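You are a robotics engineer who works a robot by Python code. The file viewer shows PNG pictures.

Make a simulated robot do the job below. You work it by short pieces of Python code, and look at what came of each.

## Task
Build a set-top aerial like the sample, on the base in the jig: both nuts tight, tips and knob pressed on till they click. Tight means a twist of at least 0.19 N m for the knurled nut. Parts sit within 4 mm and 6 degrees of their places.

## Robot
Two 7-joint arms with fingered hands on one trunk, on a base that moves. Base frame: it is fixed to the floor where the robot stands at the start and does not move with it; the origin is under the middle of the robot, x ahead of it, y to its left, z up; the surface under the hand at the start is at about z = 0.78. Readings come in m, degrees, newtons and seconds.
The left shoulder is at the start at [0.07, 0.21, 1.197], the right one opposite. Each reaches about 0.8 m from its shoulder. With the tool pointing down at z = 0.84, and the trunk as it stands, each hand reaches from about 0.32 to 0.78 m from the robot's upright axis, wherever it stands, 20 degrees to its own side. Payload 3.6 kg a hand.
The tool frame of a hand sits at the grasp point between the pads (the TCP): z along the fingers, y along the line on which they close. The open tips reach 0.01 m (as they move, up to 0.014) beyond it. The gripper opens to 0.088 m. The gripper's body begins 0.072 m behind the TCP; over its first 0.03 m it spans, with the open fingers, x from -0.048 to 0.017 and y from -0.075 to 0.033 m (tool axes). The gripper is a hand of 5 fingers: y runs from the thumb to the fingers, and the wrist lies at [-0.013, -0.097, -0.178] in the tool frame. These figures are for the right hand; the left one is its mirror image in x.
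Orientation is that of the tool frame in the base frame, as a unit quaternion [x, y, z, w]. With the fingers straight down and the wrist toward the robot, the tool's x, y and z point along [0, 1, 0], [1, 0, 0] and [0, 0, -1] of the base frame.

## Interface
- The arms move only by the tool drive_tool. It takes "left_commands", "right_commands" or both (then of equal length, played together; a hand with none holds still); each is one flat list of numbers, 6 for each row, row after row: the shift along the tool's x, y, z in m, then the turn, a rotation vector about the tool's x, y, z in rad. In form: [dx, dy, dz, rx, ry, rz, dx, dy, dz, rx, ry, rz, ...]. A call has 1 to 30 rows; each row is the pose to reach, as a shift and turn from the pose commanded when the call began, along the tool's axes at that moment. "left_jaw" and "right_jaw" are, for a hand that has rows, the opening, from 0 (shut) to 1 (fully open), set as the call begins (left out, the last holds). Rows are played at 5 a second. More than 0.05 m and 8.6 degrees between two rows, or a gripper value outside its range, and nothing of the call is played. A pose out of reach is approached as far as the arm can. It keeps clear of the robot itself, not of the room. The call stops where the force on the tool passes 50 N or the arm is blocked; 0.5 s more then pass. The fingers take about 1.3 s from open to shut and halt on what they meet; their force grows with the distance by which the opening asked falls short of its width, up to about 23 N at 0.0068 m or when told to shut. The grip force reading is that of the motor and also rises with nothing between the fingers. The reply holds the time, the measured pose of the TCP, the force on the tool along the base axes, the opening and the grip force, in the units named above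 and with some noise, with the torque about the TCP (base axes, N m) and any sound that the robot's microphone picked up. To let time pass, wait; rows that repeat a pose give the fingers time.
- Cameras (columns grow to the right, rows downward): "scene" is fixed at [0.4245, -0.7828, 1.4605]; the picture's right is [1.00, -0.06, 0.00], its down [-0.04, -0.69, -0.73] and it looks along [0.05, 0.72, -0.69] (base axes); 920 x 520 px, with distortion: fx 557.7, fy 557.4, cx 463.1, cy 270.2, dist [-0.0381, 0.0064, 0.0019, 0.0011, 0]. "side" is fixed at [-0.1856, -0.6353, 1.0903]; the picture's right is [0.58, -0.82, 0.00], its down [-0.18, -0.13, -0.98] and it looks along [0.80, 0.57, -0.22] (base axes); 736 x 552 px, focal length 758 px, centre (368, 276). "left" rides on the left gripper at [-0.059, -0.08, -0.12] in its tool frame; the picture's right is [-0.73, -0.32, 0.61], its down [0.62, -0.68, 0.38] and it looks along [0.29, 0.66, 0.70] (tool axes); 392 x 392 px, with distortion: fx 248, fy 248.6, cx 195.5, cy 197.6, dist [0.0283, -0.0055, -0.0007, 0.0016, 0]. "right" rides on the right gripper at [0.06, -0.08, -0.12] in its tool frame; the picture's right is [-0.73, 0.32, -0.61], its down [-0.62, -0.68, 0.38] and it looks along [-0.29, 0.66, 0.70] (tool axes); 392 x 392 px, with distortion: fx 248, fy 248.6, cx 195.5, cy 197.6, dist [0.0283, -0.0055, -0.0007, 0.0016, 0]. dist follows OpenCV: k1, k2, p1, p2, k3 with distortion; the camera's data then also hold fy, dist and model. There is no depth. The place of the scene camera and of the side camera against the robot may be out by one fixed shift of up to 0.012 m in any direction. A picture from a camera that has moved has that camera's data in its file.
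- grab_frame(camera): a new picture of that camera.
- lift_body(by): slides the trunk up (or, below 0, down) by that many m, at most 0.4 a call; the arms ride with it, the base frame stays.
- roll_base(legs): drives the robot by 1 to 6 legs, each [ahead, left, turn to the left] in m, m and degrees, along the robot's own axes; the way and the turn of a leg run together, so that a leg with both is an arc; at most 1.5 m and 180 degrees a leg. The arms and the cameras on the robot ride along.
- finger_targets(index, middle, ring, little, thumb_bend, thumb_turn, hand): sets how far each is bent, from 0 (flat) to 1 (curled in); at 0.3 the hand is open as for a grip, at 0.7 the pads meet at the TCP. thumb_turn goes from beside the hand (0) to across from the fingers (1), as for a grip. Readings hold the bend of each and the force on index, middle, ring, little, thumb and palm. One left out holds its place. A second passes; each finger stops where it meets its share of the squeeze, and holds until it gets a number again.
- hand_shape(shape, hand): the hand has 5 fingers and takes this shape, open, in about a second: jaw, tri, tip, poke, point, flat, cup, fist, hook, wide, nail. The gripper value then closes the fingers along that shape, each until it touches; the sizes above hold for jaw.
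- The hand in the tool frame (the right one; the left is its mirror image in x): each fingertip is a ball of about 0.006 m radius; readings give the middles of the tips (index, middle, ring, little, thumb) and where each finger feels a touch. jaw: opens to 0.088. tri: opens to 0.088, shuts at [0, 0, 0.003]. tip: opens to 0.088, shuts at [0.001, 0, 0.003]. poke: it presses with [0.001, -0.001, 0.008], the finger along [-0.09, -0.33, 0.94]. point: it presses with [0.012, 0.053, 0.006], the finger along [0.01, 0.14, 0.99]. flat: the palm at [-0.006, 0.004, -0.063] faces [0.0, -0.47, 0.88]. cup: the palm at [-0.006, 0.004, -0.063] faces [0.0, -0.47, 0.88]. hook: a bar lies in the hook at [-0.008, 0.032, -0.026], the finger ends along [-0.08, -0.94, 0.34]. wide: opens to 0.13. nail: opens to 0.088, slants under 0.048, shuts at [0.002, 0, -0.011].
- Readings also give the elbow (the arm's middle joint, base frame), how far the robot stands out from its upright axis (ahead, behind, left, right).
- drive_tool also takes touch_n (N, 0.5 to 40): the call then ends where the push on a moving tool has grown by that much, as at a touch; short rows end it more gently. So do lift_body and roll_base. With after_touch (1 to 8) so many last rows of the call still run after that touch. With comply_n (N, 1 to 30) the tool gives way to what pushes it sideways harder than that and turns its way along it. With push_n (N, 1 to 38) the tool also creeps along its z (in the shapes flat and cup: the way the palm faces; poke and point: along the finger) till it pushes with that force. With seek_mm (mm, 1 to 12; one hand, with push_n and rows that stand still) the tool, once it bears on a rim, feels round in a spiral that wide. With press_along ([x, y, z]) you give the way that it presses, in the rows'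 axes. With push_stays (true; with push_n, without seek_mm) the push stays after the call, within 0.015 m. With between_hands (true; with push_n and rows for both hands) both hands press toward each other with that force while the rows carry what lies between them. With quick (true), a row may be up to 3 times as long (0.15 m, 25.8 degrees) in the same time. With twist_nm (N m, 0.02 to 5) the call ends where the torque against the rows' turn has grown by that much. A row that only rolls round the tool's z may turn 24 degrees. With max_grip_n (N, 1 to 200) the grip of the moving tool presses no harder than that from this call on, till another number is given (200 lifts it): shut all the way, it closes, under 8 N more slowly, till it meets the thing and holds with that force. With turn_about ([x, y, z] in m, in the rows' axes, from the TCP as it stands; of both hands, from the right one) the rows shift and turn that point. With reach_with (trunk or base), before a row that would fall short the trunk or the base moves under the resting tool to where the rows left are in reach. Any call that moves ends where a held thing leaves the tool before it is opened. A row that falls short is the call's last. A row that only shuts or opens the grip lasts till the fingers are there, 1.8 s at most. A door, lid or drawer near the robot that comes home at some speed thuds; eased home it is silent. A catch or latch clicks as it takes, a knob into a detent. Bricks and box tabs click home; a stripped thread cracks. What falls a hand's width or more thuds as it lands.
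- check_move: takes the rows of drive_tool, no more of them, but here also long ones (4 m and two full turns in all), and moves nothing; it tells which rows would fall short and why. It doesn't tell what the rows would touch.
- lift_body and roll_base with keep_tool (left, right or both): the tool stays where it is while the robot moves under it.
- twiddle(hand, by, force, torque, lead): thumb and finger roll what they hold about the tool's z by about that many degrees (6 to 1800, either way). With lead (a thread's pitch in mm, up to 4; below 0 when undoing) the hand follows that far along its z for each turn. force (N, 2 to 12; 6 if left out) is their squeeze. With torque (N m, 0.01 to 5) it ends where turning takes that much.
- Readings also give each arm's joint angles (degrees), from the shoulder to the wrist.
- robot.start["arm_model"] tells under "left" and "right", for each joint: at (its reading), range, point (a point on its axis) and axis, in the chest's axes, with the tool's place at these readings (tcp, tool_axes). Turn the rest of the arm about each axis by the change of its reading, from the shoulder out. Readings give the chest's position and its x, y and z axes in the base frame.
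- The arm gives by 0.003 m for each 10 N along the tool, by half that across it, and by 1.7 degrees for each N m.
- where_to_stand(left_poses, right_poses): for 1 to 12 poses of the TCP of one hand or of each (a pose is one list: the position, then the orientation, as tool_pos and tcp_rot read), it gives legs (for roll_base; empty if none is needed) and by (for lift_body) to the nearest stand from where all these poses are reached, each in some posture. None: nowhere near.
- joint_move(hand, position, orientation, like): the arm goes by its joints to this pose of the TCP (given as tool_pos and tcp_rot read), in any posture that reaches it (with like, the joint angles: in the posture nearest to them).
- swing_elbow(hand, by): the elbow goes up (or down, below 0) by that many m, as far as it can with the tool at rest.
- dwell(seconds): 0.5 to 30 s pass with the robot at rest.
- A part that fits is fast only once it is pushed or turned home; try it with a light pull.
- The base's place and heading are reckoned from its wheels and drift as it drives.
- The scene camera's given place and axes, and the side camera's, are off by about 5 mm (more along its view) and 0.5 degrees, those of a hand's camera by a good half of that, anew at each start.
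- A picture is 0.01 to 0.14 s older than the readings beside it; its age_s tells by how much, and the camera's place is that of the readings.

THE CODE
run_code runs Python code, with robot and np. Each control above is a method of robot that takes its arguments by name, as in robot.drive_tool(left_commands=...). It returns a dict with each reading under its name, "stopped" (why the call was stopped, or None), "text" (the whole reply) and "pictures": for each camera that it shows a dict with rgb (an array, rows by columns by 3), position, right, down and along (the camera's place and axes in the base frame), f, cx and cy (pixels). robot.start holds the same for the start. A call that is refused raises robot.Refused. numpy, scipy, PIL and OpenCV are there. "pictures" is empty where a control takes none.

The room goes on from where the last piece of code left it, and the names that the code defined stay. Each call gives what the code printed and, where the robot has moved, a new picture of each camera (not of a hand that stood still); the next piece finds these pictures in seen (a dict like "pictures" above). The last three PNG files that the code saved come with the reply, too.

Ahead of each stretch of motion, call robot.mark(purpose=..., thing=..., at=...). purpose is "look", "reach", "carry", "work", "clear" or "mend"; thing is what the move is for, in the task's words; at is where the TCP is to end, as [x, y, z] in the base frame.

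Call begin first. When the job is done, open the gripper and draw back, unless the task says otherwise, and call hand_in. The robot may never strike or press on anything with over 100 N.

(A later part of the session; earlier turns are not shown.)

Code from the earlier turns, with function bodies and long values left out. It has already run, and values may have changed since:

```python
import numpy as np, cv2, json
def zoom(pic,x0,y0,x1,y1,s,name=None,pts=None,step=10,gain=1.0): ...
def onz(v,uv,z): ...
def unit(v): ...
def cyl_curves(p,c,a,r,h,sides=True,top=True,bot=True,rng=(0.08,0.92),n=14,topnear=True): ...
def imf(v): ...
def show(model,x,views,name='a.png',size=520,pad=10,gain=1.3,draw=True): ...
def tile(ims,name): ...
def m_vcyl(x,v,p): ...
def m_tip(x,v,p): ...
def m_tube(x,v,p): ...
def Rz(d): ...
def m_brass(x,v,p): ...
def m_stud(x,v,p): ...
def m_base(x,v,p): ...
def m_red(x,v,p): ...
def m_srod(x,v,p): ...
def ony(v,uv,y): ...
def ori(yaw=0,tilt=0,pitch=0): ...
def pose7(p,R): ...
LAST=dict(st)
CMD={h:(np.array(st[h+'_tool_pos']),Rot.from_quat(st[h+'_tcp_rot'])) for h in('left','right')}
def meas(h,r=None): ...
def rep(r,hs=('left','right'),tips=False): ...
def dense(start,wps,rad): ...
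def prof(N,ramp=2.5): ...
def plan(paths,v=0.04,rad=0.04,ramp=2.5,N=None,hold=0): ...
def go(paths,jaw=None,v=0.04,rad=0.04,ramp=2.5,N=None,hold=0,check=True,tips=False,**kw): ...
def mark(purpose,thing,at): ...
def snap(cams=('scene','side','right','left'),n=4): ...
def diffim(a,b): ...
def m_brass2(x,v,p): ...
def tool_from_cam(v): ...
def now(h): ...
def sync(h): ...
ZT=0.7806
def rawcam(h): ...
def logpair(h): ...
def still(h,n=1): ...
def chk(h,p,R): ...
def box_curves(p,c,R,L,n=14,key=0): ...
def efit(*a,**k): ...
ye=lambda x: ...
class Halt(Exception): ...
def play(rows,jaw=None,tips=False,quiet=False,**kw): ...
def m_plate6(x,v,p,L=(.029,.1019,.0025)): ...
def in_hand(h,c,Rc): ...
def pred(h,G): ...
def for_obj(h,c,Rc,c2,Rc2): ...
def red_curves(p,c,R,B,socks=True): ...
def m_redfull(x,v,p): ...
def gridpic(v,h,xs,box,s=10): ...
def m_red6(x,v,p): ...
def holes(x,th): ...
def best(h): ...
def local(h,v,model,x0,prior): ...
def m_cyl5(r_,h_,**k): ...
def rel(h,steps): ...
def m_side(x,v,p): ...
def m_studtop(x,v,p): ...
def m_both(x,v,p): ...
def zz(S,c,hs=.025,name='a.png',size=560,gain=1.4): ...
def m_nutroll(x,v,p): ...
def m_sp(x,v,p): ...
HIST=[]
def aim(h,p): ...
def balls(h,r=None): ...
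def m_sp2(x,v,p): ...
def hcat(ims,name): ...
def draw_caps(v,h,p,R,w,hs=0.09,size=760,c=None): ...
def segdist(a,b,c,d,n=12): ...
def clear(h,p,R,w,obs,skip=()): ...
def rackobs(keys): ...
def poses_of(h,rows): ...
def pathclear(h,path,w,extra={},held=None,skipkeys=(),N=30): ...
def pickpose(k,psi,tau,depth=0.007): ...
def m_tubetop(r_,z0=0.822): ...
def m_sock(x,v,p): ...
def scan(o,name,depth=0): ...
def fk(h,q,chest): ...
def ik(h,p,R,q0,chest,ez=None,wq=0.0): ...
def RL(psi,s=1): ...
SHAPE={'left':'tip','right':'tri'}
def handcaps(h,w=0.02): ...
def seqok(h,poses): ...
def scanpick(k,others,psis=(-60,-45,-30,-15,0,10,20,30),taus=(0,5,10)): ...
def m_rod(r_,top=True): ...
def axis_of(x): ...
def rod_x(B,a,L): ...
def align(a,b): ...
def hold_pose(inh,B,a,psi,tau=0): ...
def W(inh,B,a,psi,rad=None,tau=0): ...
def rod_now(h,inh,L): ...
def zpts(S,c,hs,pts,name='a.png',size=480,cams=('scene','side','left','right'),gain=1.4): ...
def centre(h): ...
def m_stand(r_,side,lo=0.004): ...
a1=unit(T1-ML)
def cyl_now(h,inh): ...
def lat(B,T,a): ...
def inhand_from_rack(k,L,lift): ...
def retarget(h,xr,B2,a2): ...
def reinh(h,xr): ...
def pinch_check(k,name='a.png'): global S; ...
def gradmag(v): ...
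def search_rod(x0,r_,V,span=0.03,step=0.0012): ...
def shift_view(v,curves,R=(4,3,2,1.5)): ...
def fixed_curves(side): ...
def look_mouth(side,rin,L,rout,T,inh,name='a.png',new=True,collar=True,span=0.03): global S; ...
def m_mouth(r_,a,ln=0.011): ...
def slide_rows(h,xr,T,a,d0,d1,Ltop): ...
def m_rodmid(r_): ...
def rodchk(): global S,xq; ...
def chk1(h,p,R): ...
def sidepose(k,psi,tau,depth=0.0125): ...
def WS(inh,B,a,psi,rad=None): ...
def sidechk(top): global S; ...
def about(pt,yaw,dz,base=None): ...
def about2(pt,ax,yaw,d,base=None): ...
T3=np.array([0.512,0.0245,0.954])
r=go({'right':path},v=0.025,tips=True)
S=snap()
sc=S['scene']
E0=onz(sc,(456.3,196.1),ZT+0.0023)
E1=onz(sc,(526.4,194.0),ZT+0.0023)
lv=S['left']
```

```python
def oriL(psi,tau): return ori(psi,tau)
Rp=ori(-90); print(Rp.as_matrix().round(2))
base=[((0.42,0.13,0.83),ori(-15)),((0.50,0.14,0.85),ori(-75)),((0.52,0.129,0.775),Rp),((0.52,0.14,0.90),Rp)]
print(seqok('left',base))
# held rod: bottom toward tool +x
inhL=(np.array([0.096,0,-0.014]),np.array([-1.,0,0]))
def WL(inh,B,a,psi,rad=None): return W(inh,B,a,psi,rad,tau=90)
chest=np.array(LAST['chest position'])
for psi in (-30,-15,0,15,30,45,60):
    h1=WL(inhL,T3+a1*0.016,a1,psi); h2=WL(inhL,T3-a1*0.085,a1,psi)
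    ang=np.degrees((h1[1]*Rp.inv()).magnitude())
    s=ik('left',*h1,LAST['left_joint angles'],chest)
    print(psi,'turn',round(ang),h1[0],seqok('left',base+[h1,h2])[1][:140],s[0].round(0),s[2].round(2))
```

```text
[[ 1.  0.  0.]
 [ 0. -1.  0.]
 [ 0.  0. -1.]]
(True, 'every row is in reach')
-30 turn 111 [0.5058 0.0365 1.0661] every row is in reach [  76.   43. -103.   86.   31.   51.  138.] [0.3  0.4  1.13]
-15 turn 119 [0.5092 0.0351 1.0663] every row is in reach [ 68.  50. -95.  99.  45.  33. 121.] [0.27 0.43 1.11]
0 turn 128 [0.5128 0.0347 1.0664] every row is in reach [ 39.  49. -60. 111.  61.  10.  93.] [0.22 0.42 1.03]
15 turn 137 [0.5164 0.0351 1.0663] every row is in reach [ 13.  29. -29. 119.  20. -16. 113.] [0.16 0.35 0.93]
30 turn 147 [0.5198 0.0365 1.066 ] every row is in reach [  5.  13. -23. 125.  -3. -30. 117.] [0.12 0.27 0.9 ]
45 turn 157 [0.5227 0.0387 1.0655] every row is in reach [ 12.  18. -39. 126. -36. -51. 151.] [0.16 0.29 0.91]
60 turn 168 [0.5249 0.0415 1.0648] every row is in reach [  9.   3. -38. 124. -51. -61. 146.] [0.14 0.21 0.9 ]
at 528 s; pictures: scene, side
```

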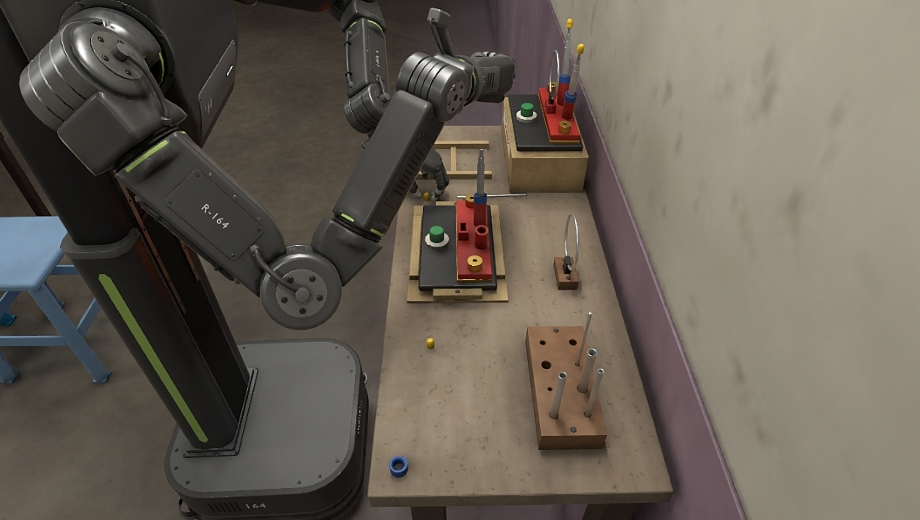

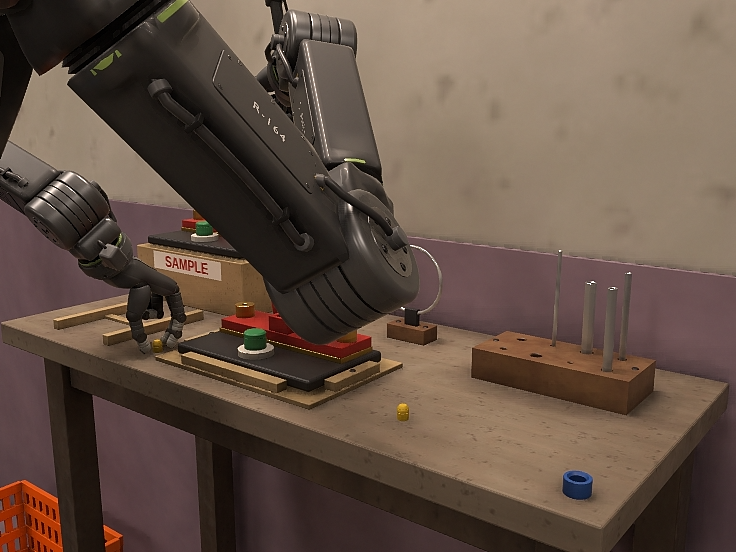

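```python
pp,RR=pickpose('1b',7,3,0.009)
pr=[((0.56,-0.15,1.05),ori(8,-45),0.12),(pp+[-0.003,0.0,0.075],RR,0.04),(pp+[0,0,0.018],RR)]
pl0,Rl0=CMD['left']
pl=[(pl0+[0,0,0.035],Rl0,0.012),((0.495,0.14,0.85),ori(-75))]
pathclear('right',pr,0.022)
rows=plan({'right':pr,'left':pl},v=0.036)
print(len(rows['left']))
for j,(q,Rq) in enumerate(poses_of('left',rows['left'])):
    if j<8: print(j,q)
mark('mend','thinnest rod of the left whip',pl[-1][0])
r=go({'right':pr,'left':pl},jaw={'right':0.022},v=0.036,tips=True)
r=robot.hand_shape(shape='nail',hand='left'); SHAPE['left']='nail'; rep(r,['left'],True); print(r['left_bend'])
```

```text
clear mm [(np.float64(6.5), 3, '1b', 29), (np.float64(25.1), 0, '4a', 26), (np.float64(103.3), 14, 'rodL', 0), (np.float64(149.5), 6, 'ring3', 12)]
17
0 [0.4146 0.1234 0.7999]
1 [0.4146 0.1234 0.8176]
2 [0.4194 0.1244 0.8302]
3 [0.4253 0.1256 0.8317]
4 [0.4312 0.1268 0.8333]
5 [0.4371 0.1281 0.8348]
6 [0.443  0.1293 0.8364]
7 [0.4489 0.1305 0.8379]
t 532.8 stopped: None
   left joints allow a turn about the tool's z of [90.0, -10.0]
   right joints allow a turn about the tool's z of [50.0, 0.0]
  right [ 0.62   -0.3605  0.9092] err mm [-0.4 -1.7  1.2] deg [-0.01  0.11  0.3 ] F [-0.5, -0.2, -0.3] T [0.03, -0.01, 0.01] open 0.0215 grip 0.1 [0.0, 0.0, 0.0, 0.1, 0.0, 0.0]
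    tips [[0.0086, 0.0173, 0.0031], [-0.0069, 0.0172, 0.0033], [-0.0209, -0.0064, -0.0461], [-0.0308, -0.007, -0.0504], [0.0003, -0.0182, 0.0026]] joints [49.6, 53.1, -47.9, 81.1, -124.7, 58.0, -166.9]
  left [0.497  0.1408 0.8483] err mm [ 2.   0.8 -1.7] deg [-0.04  0.34  0.06] F [0.3, -0.4, -0.2] T [0.02, 0.05, -0.02] open 0.0205 grip 0.1 [0.0, 0.0, 0.1, 0.1, 0.0, 0.0]
    tips [[-0.0072, 0.016, 0.0027], [0.0067, 0.0155, 0.0032], [0.0212, -0.0061, -0.0467], [0.0304, -0.0071, -0.0519], [0.0004, -0.0159, 0.0027]] joints [86.9, 46.6, -117.3, 95.4, 114.4, -29.7, -46.3]
t 533.7 stopped: None
  left [0.4971 0.1409 0.8483] err mm [ 2.1  0.9 -1.7] deg [-0.04  0.34  0.06] F [0.0, 0.2, 0.1] T [0.04, -0.01, 0.0] open 0.0821 grip 0.1 [0.0, 0.0, 0.0, 0.1, 0.0, 0.0]
    tips [[-0.0002, 0.0463, 0.003], [0.0078, -0.003, -0.0375], [0.0212, -0.0061, -0.0467], [0.0304, -0.0071, -0.0519], [0.0, -0.0488, 0.0022]] joints [86.9, 46.6, -117.3, 95.4, 114.4, -29.7, -46.3]
[0.32, 0.92, 0.95, 0.96, 0.32, 0.98]
at 534 s; pictures: scene, right, left, side
```

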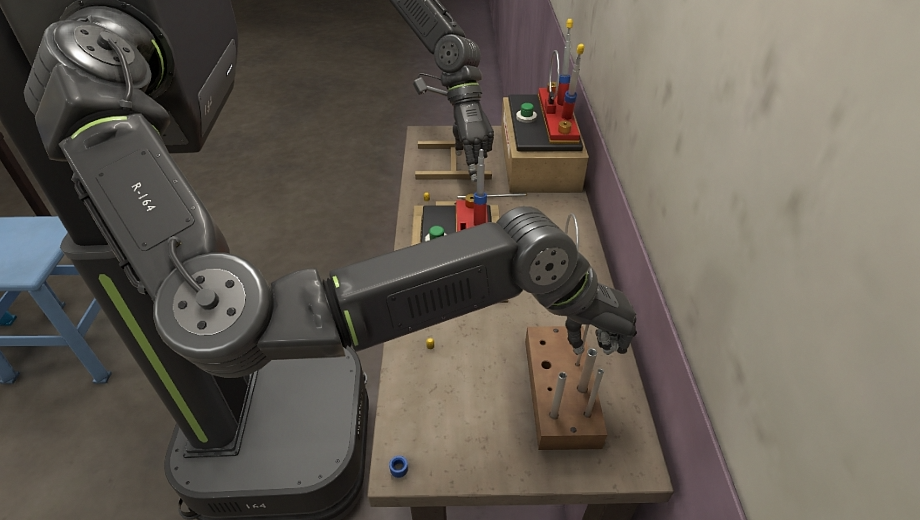

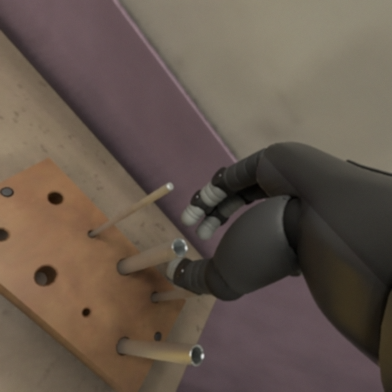

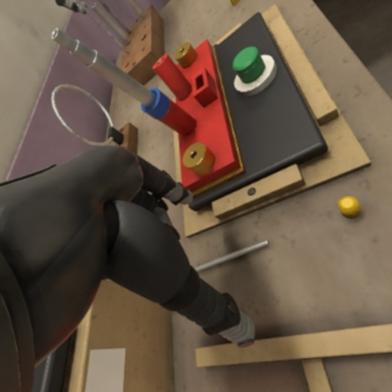

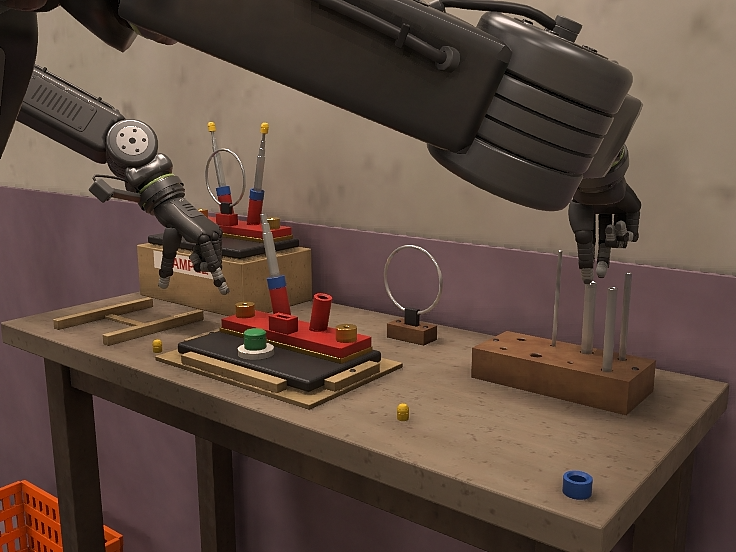

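```python
tg=np.array([0.522,0.131,0.803])
mark('mend','thinnest rod of the left whip',tg)
r=go({'left':[(tg,ori(-90))]},jaw={'left':0.015},v=0.015,tips=True,hold=1); print(r['left_bend'])
S=snap(['scene','side','left']); HIST.append(S)
def m_lying(x,v,p):
    A=np.array([x[0],x[1],ZT+0.0023]); Bq=np.array([x[0]+0.138,x[2],ZT+0.0023]); 
    return cyl_curves(p,A,unit(Bq-A),0.0023,0.138,n=30,top=False,bot=False,rng=(0.01,0.97))
xl=efit(m_lying,[0.4767,0.128,0.127],[S['scene'],S['left']],prior=[.0005,.004,.004]); print(xl)
p,R=best('left'); T=p+R.apply(np.array(LAST['left_fingertips'])[[0,4]])
zpts(S,(0.52,0.128,0.80),0.05,lambda v,p:m_lying(xl,v,p)+[T],cams=('scene','side','left'),size=620)
```

```text
t 536.3 stopped: None
   left joints allow a turn about the tool's z of [50.0, -30.0]
  left [0.5226 0.1331 0.8022] err mm [ 0.6  2.1 -0.8] deg [-0.11 -0.23  0.23] F [-0.4, -0.7, 0.2] T [-0.03, -0.03, 0.01] open 0.0146 grip 0.1 [0.1, 0.0, 0.0, 0.1, 0.1, 0.0]
    tips [[-0.0029, 0.0123, -0.0111], [0.0071, -0.0033, -0.0414], [0.0212, -0.0061, -0.0467], [0.0302, -0.0061, -0.053], [-0.0014, -0.0131, -0.0112]] joints [73.9, 37.6, -105.3, 74.6, 124.3, -44.0, -74.9]
[0.73, 0.94, 0.96, 0.97, 0.5, 1.0]
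[0.4767 0.1268 0.126 ]
at 536 s; pictures: scene, left, side, a.png
```

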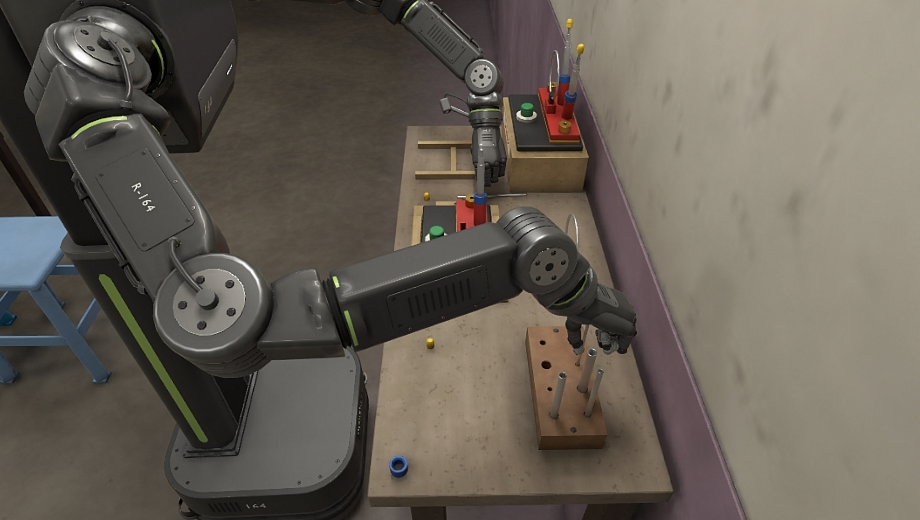

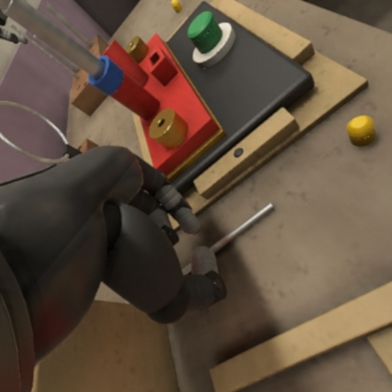

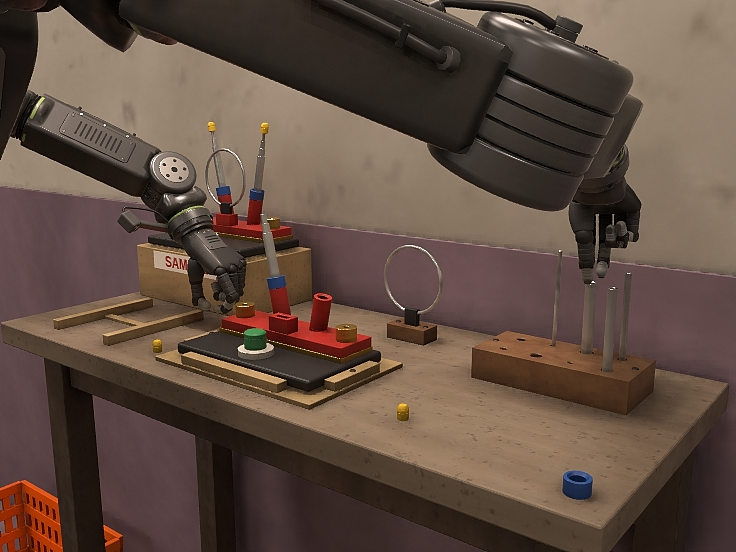

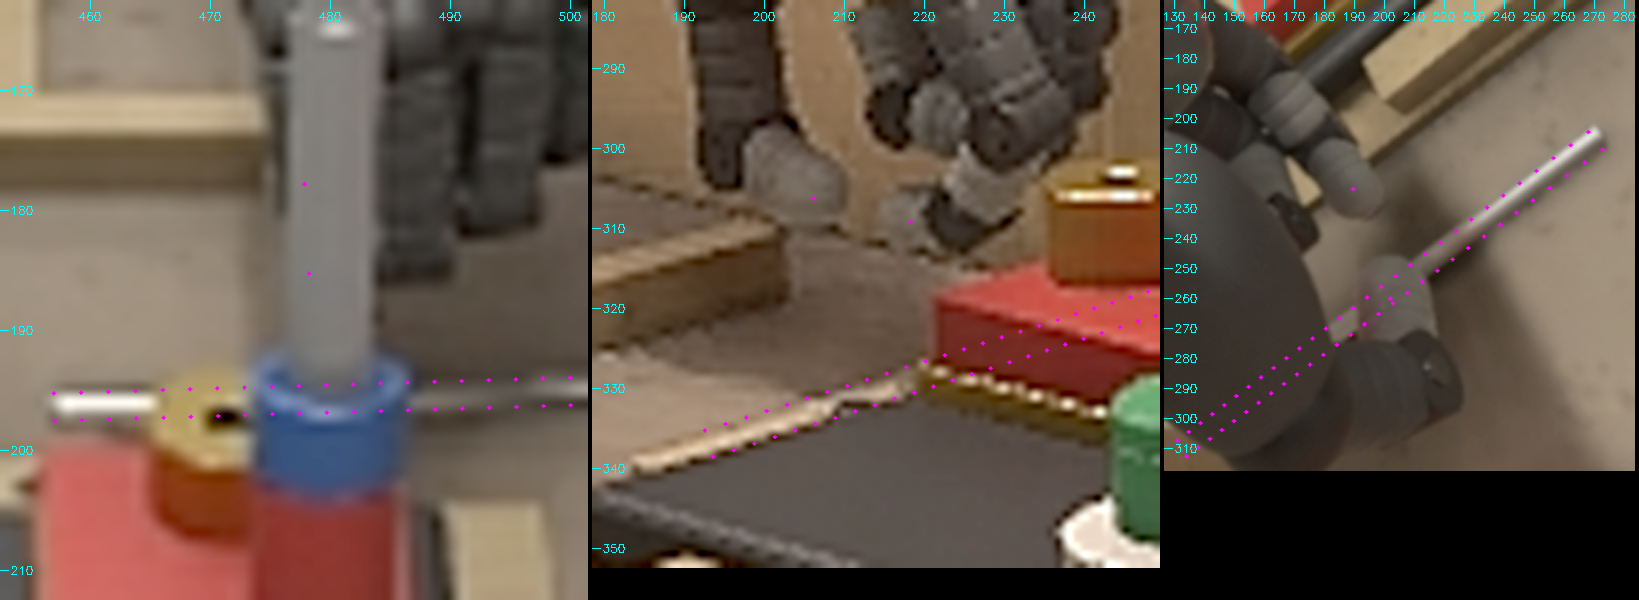

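```python
tg=np.array([0.522,0.1283,0.7795])
mark('mend','thinnest rod of the left whip',tg)
r=go({'left':[(tg,ori(-90.3))]},v=0.008,tips=True)
r=play(still('left',4),push_n=3,tips=True)
S=snap(['scene','side','left']); HIST.append(S)
xl=efit(m_lying,xl,[S['scene'],S['left']],prior=[.0005,.004,.004]); print(xl)
p,R=best('left'); T=p+R.apply(np.array(LAST['left_fingertips'])[[0,4]]); print(T)
zpts(S,(0.52,0.128,0.79),0.035,lambda v,p:m_lying(xl,v,p)+[T],cams=('side','left'),size=800)
```

```text
t 537.8 stopped: None
   left joints allow a turn about the tool's z of [50.0, -30.0]
  left [0.5221 0.1287 0.7781] err mm [ 0.1  0.4 -1.4] deg [-0.11  0.   -0.04] F [-0.9, 0.4, -0.2] T [0.01, -0.01, 0.01] open 0.0156 grip 0.0 [0.1, 0.0, 0.0, 0.0, 0.0, 0.0]
    tips [[-0.0023, 0.0151, -0.0108], [0.0066, -0.0033, -0.0401], [0.0216, -0.0062, -0.0459], [0.0306, -0.0067, -0.052], [-0.0012, -0.0138, -0.0125]] joints [71.6, 35.2, -106.2, 70.9, 126.4, -43.0, -78.5]
t 539.1 stopped: None
   left_mean force [-0.04, -0.31, 0.83]
   left_touch [[-0.0046, 0.0102, -0.0051], None, None, None, [-0.0012, -0.0119, -0.0051]]
   right_mean force [-0.14, 0.18, 0.02]
   left joints allow a turn about the tool's z of [50.0, -30.0]
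  left [0.5224 0.1277 0.7742] err mm [ 0.4 -0.6 -5.3] deg [-0.11 -0.11 -0.04] F [0.0, -1.4, 4.4] T [-0.03, -0.01, -0.01] open 0.0163 grip 0.1 [3.3, 0.0, 0.0, 0.0, 0.4, 0.0]
    tips [[-0.0023, 0.0151, -0.0108], [0.0066, -0.0033, -0.0401], [0.0216, -0.0062, -0.0459], [0.0306, -0.0067, -0.052], [-0.0012, -0.0138, -0.0125]] joints [71.0, 34.9, -105.8, 70.1, 126.4, -43.0, -79.1]
[0.4767 0.127  0.1262]
[[0.5197 0.1127 0.7851]
 [0.521  0.1416 0.7867]]
at 539 s; pictures: scene, left, side, a.png
```

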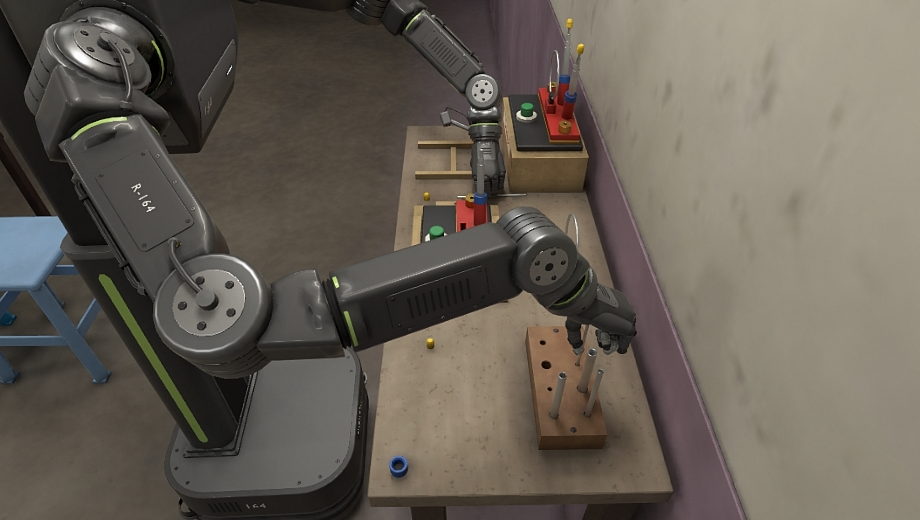

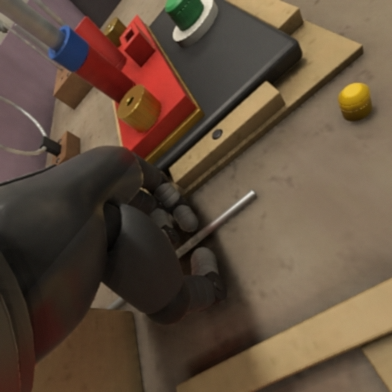

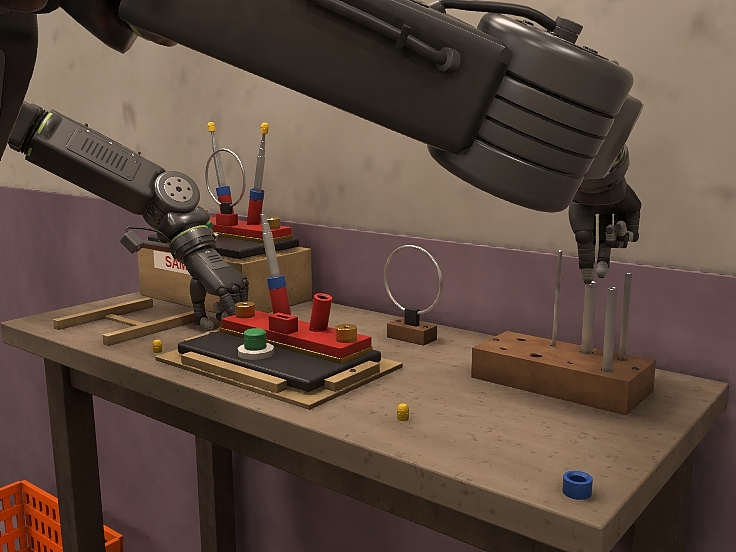

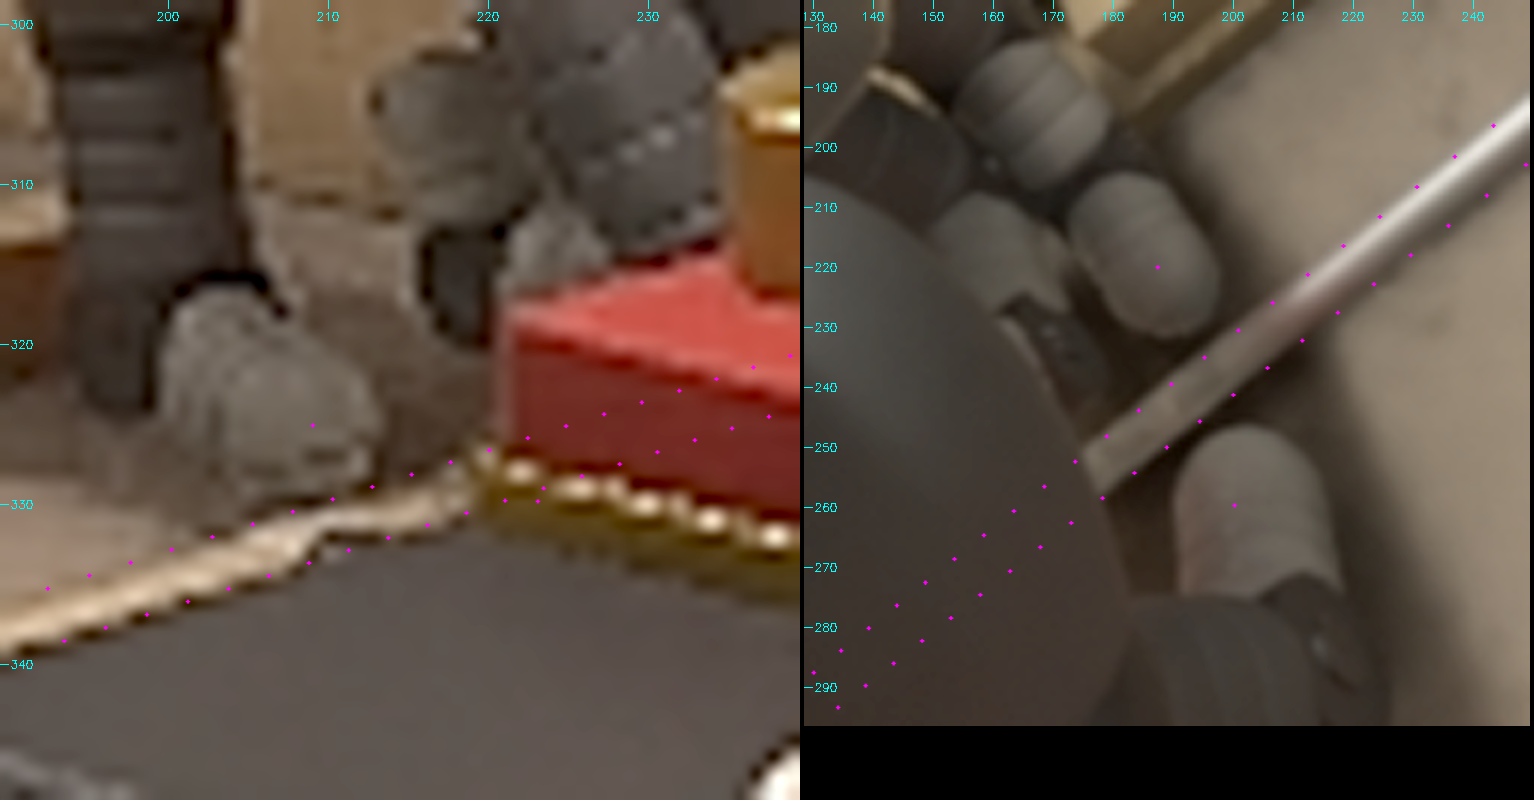

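```python
r=play(still('left',5),jaw={'left':0.0},push_n=3,max_grip_n=5,tips=True); print(r['left_bend'])
S=snap(['scene','side','left']); HIST.append(S)
xl=efit(m_lying,xl,[S['scene'],S['left']],prior=[.0005,.004,.004]); print(xl)
p,R=best('left'); T=p+R.apply(np.array(LAST['left_fingertips'])[[0,4]]); print(T)
zpts(S,(0.52,0.128,0.79),0.035,lambda v,p:m_lying(xl,v,p)+[T],cams=('side','left'),size=800)
```

```text
t 540.7 stopped: None
   left_mean force [0.48, -0.98, 3.43]
   left_touch [[-0.0022, 0.0014, -0.0077], None, None, None, [-0.0018, -0.0039, -0.007]]
   right_mean force [-0.04, 0.03, -0.11]
   left joints allow a turn about the tool's z of [50.0, -30.0]
  left [0.5224 0.1278 0.7743] err mm [0.  0.1 0.1] deg [ 0. -0. -0.] F [-0.2, -1.4, 1.2] T [0.0, 0.03, 0.01] open 0.0011 grip 5.2 [4.8, 0.1, 0.0, 0.0, 3.3, 0.0]
    tips [[-0.0044, 0.0053, -0.0109], [0.0062, -0.0032, -0.0446], [0.0215, -0.0059, -0.0502], [0.0294, -0.0072, -0.0541], [-0.0027, -0.0078, -0.012]] joints [71.1, 34.9, -105.8, 70.2, 126.3, -43.1, -78.9]
[0.76, 0.96, 0.98, 0.98, 0.51, 1.0]
[0.4767 0.1264 0.1272]
[[0.5176 0.1226 0.7852]
 [0.5194 0.1357 0.7863]]
at 541 s; pictures: scene, left, side, a.png
```

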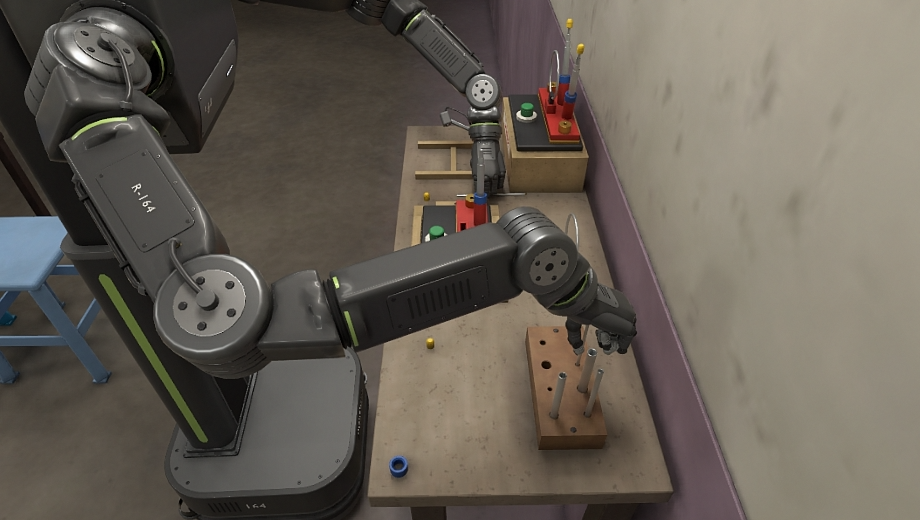

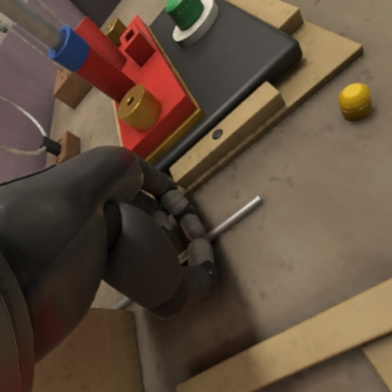

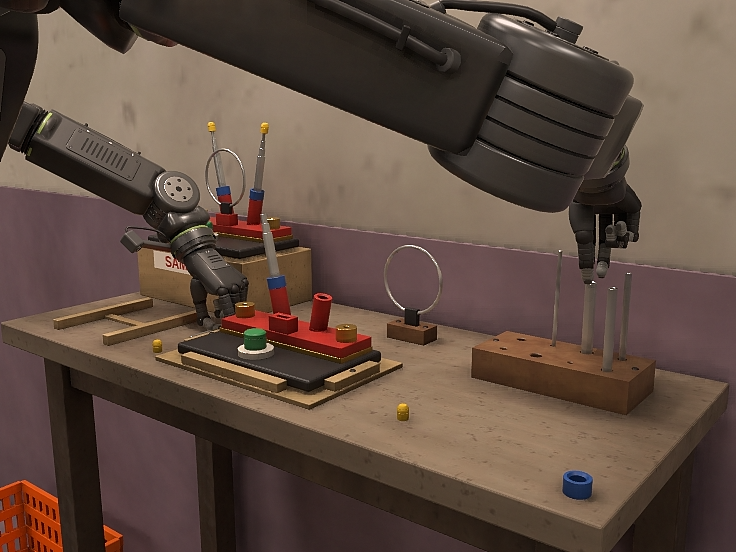

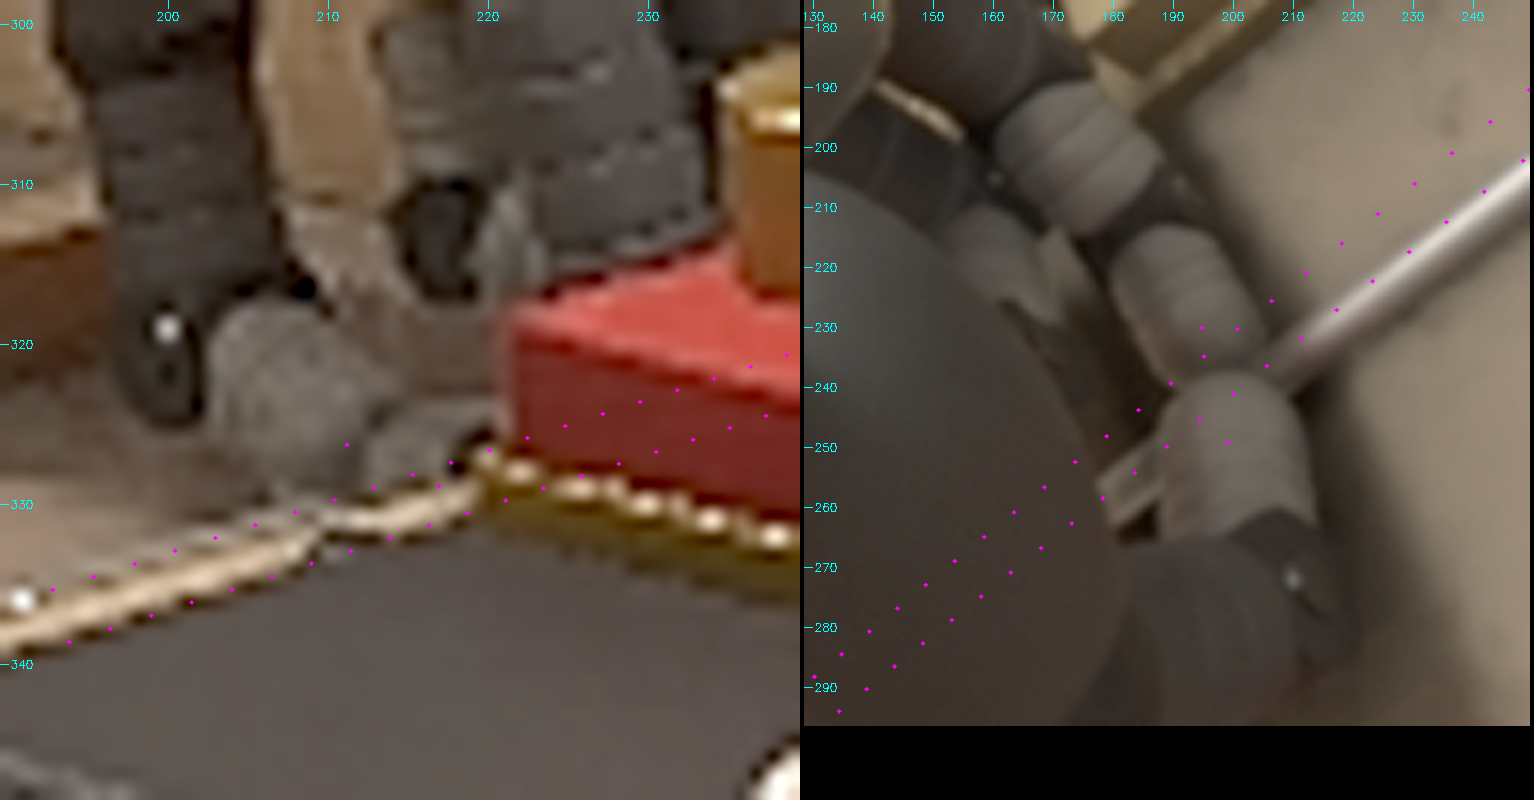

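```python
p,R=CMD['left']
mark('carry','thinnest rod of the left whip',p+[0,0,0.016])
r=play(rel('left',[(0,0,0.003),(0,0,0.009),(0,0,0.016)]),tips=True); print(r['left_bend'])
S=snap(['scene','side','left']); HIST.append(S)
p,R=best('left'); T=p+R.apply(np.array(LAST['left_fingertips'])[[0,4]]); print(T)
zpts(S,(0.52,0.128,0.80),0.06,lambda v,p:[T],cams=('scene','side','left'),size=620)
```

```text
t 541.8 stopped: None
   left_touch [[-0.0019, 0.0003, -0.0067], None, None, None, [-0.0009, -0.0034, -0.0077]]
   left joints allow a turn about the tool's z of [50.0, -30.0]
  left [0.5206 0.1273 0.7902] err mm [-1.8 -0.5 -0.1] deg [ 0. -0. -0.] F [0.1, 0.1, -0.1] T [0.02, -0.01, 0.0] open 0.0003 grip 5.0 [3.6, 0.0, 0.1, 0.0, 3.7, 0.0]
    tips [[-0.0044, 0.0053, -0.0109], [0.0074, -0.0027, -0.0476], [0.0205, -0.0041, -0.0542], [0.0305, -0.0048, -0.0586], [-0.0027, -0.0078, -0.012]] joints [73.0, 36.3, -106.0, 73.3, 125.1, -43.2, -76.3]
[0.76, 0.99, 1.0, 1.0, 0.51, 1.0]
[[0.5161 0.1223 0.8012]
 [0.5179 0.1354 0.8023]]
at 542 s; pictures: scene, left, side, a.png
```

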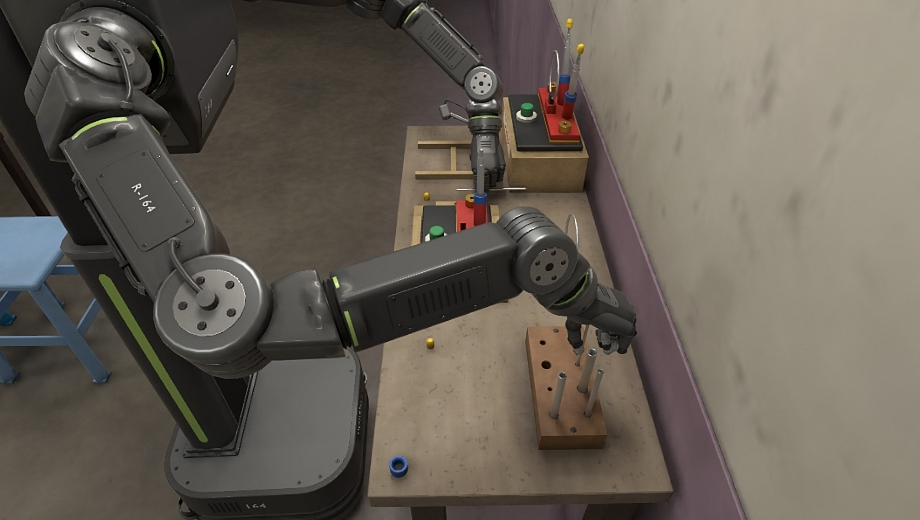

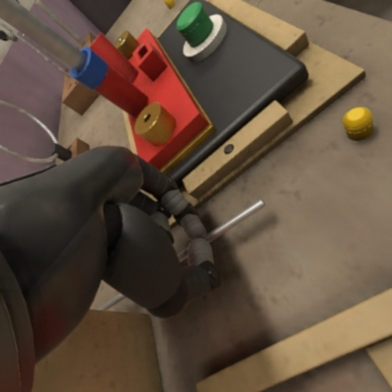

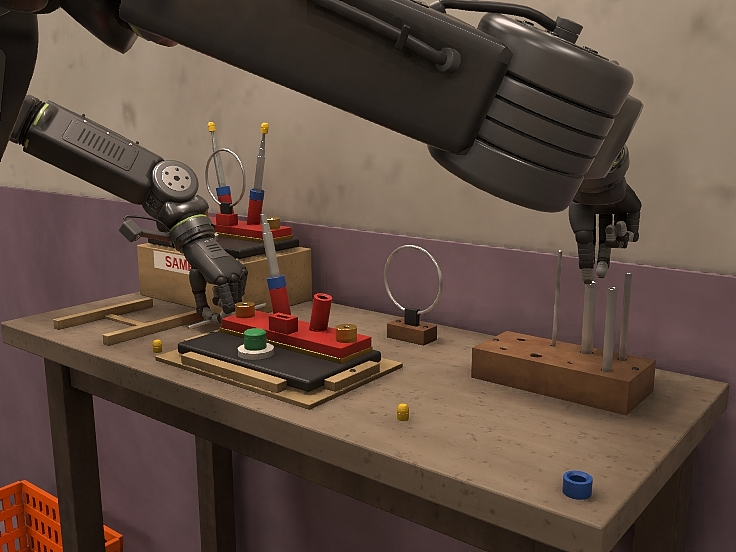

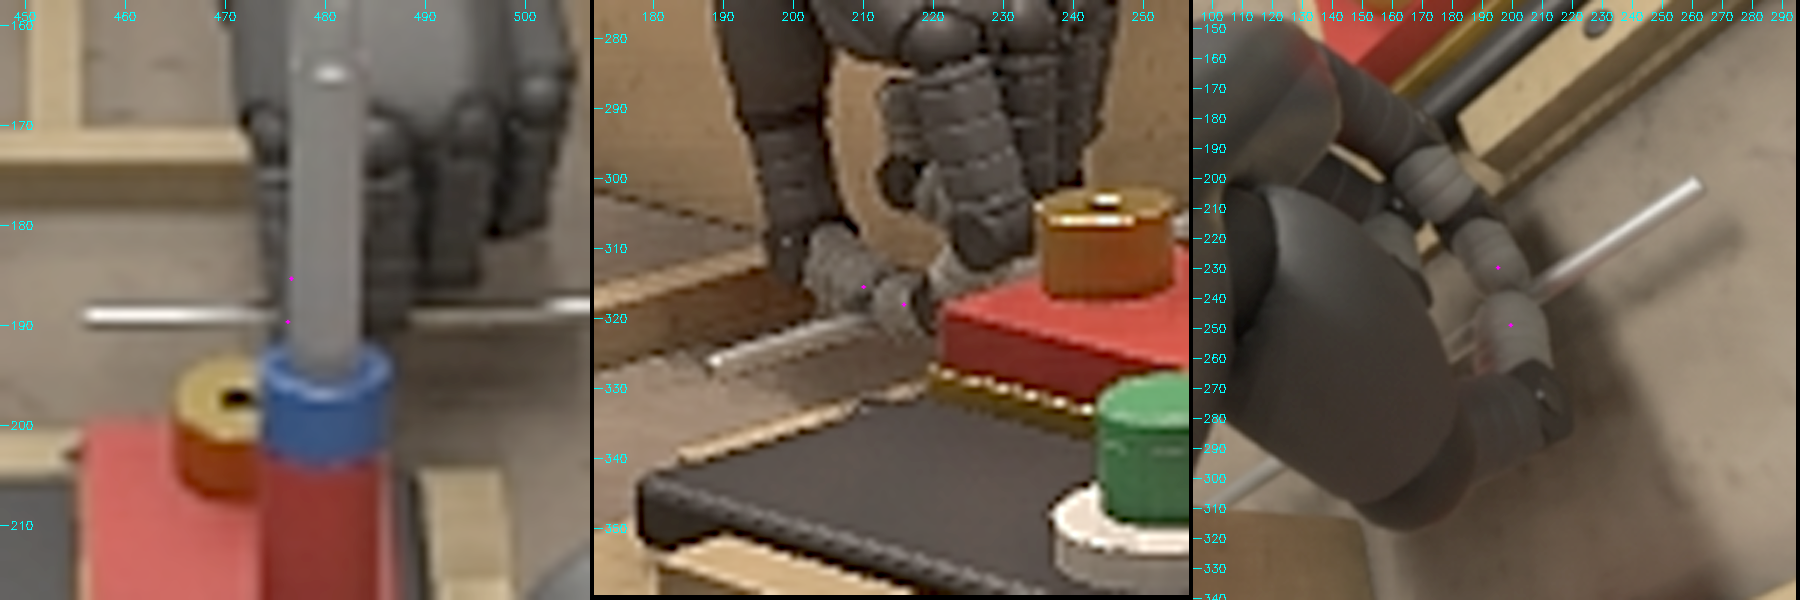

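```python
A=S['left']
r=robot.dwell(seconds=4); rep(r,['left'],True)
S=snap(['scene','side','left']); HIST.append(S)
hcat([zoom(A,170,190,280,280,8),zoom(S['left'],170,190,280,280,8)],'a.png')
hcat([zoom(A,90,270,150,320,12),zoom(S['left'],90,270,150,320,12)],'b.png')
```

```text
t 545.8 stopped: None
   left_mean force [-0.06, -0.09, -0.14]
   left_touch [[-0.0024, 0.0002, -0.0067], None, None, None, [-0.0021, -0.0029, -0.0079]]
   right_mean force [0.04, 0.05, 0.1]
  left [0.5207 0.1273 0.7904] err mm [-1.7 -0.5  0.1] deg [ 0. -0. -0.] F [-0.4, 0.3, -0.1] T [-0.02, 0.01, -0.03] open 0.0003 grip 4.8 [3.5, 0.1, 0.1, 0.0, 3.4, 0.0]
    tips [[-0.0044, 0.0053, -0.0109], [0.0074, -0.0027, -0.0476], [0.0205, -0.0041, -0.0542], [0.0305, -0.0048, -0.0586], [-0.0019, -0.0074, -0.0117]] joints [73.0, 36.3, -106.0, 73.3, 125.1, -43.3, -76.3]
at 546 s; pictures: scene, side, a.png, b.png
```

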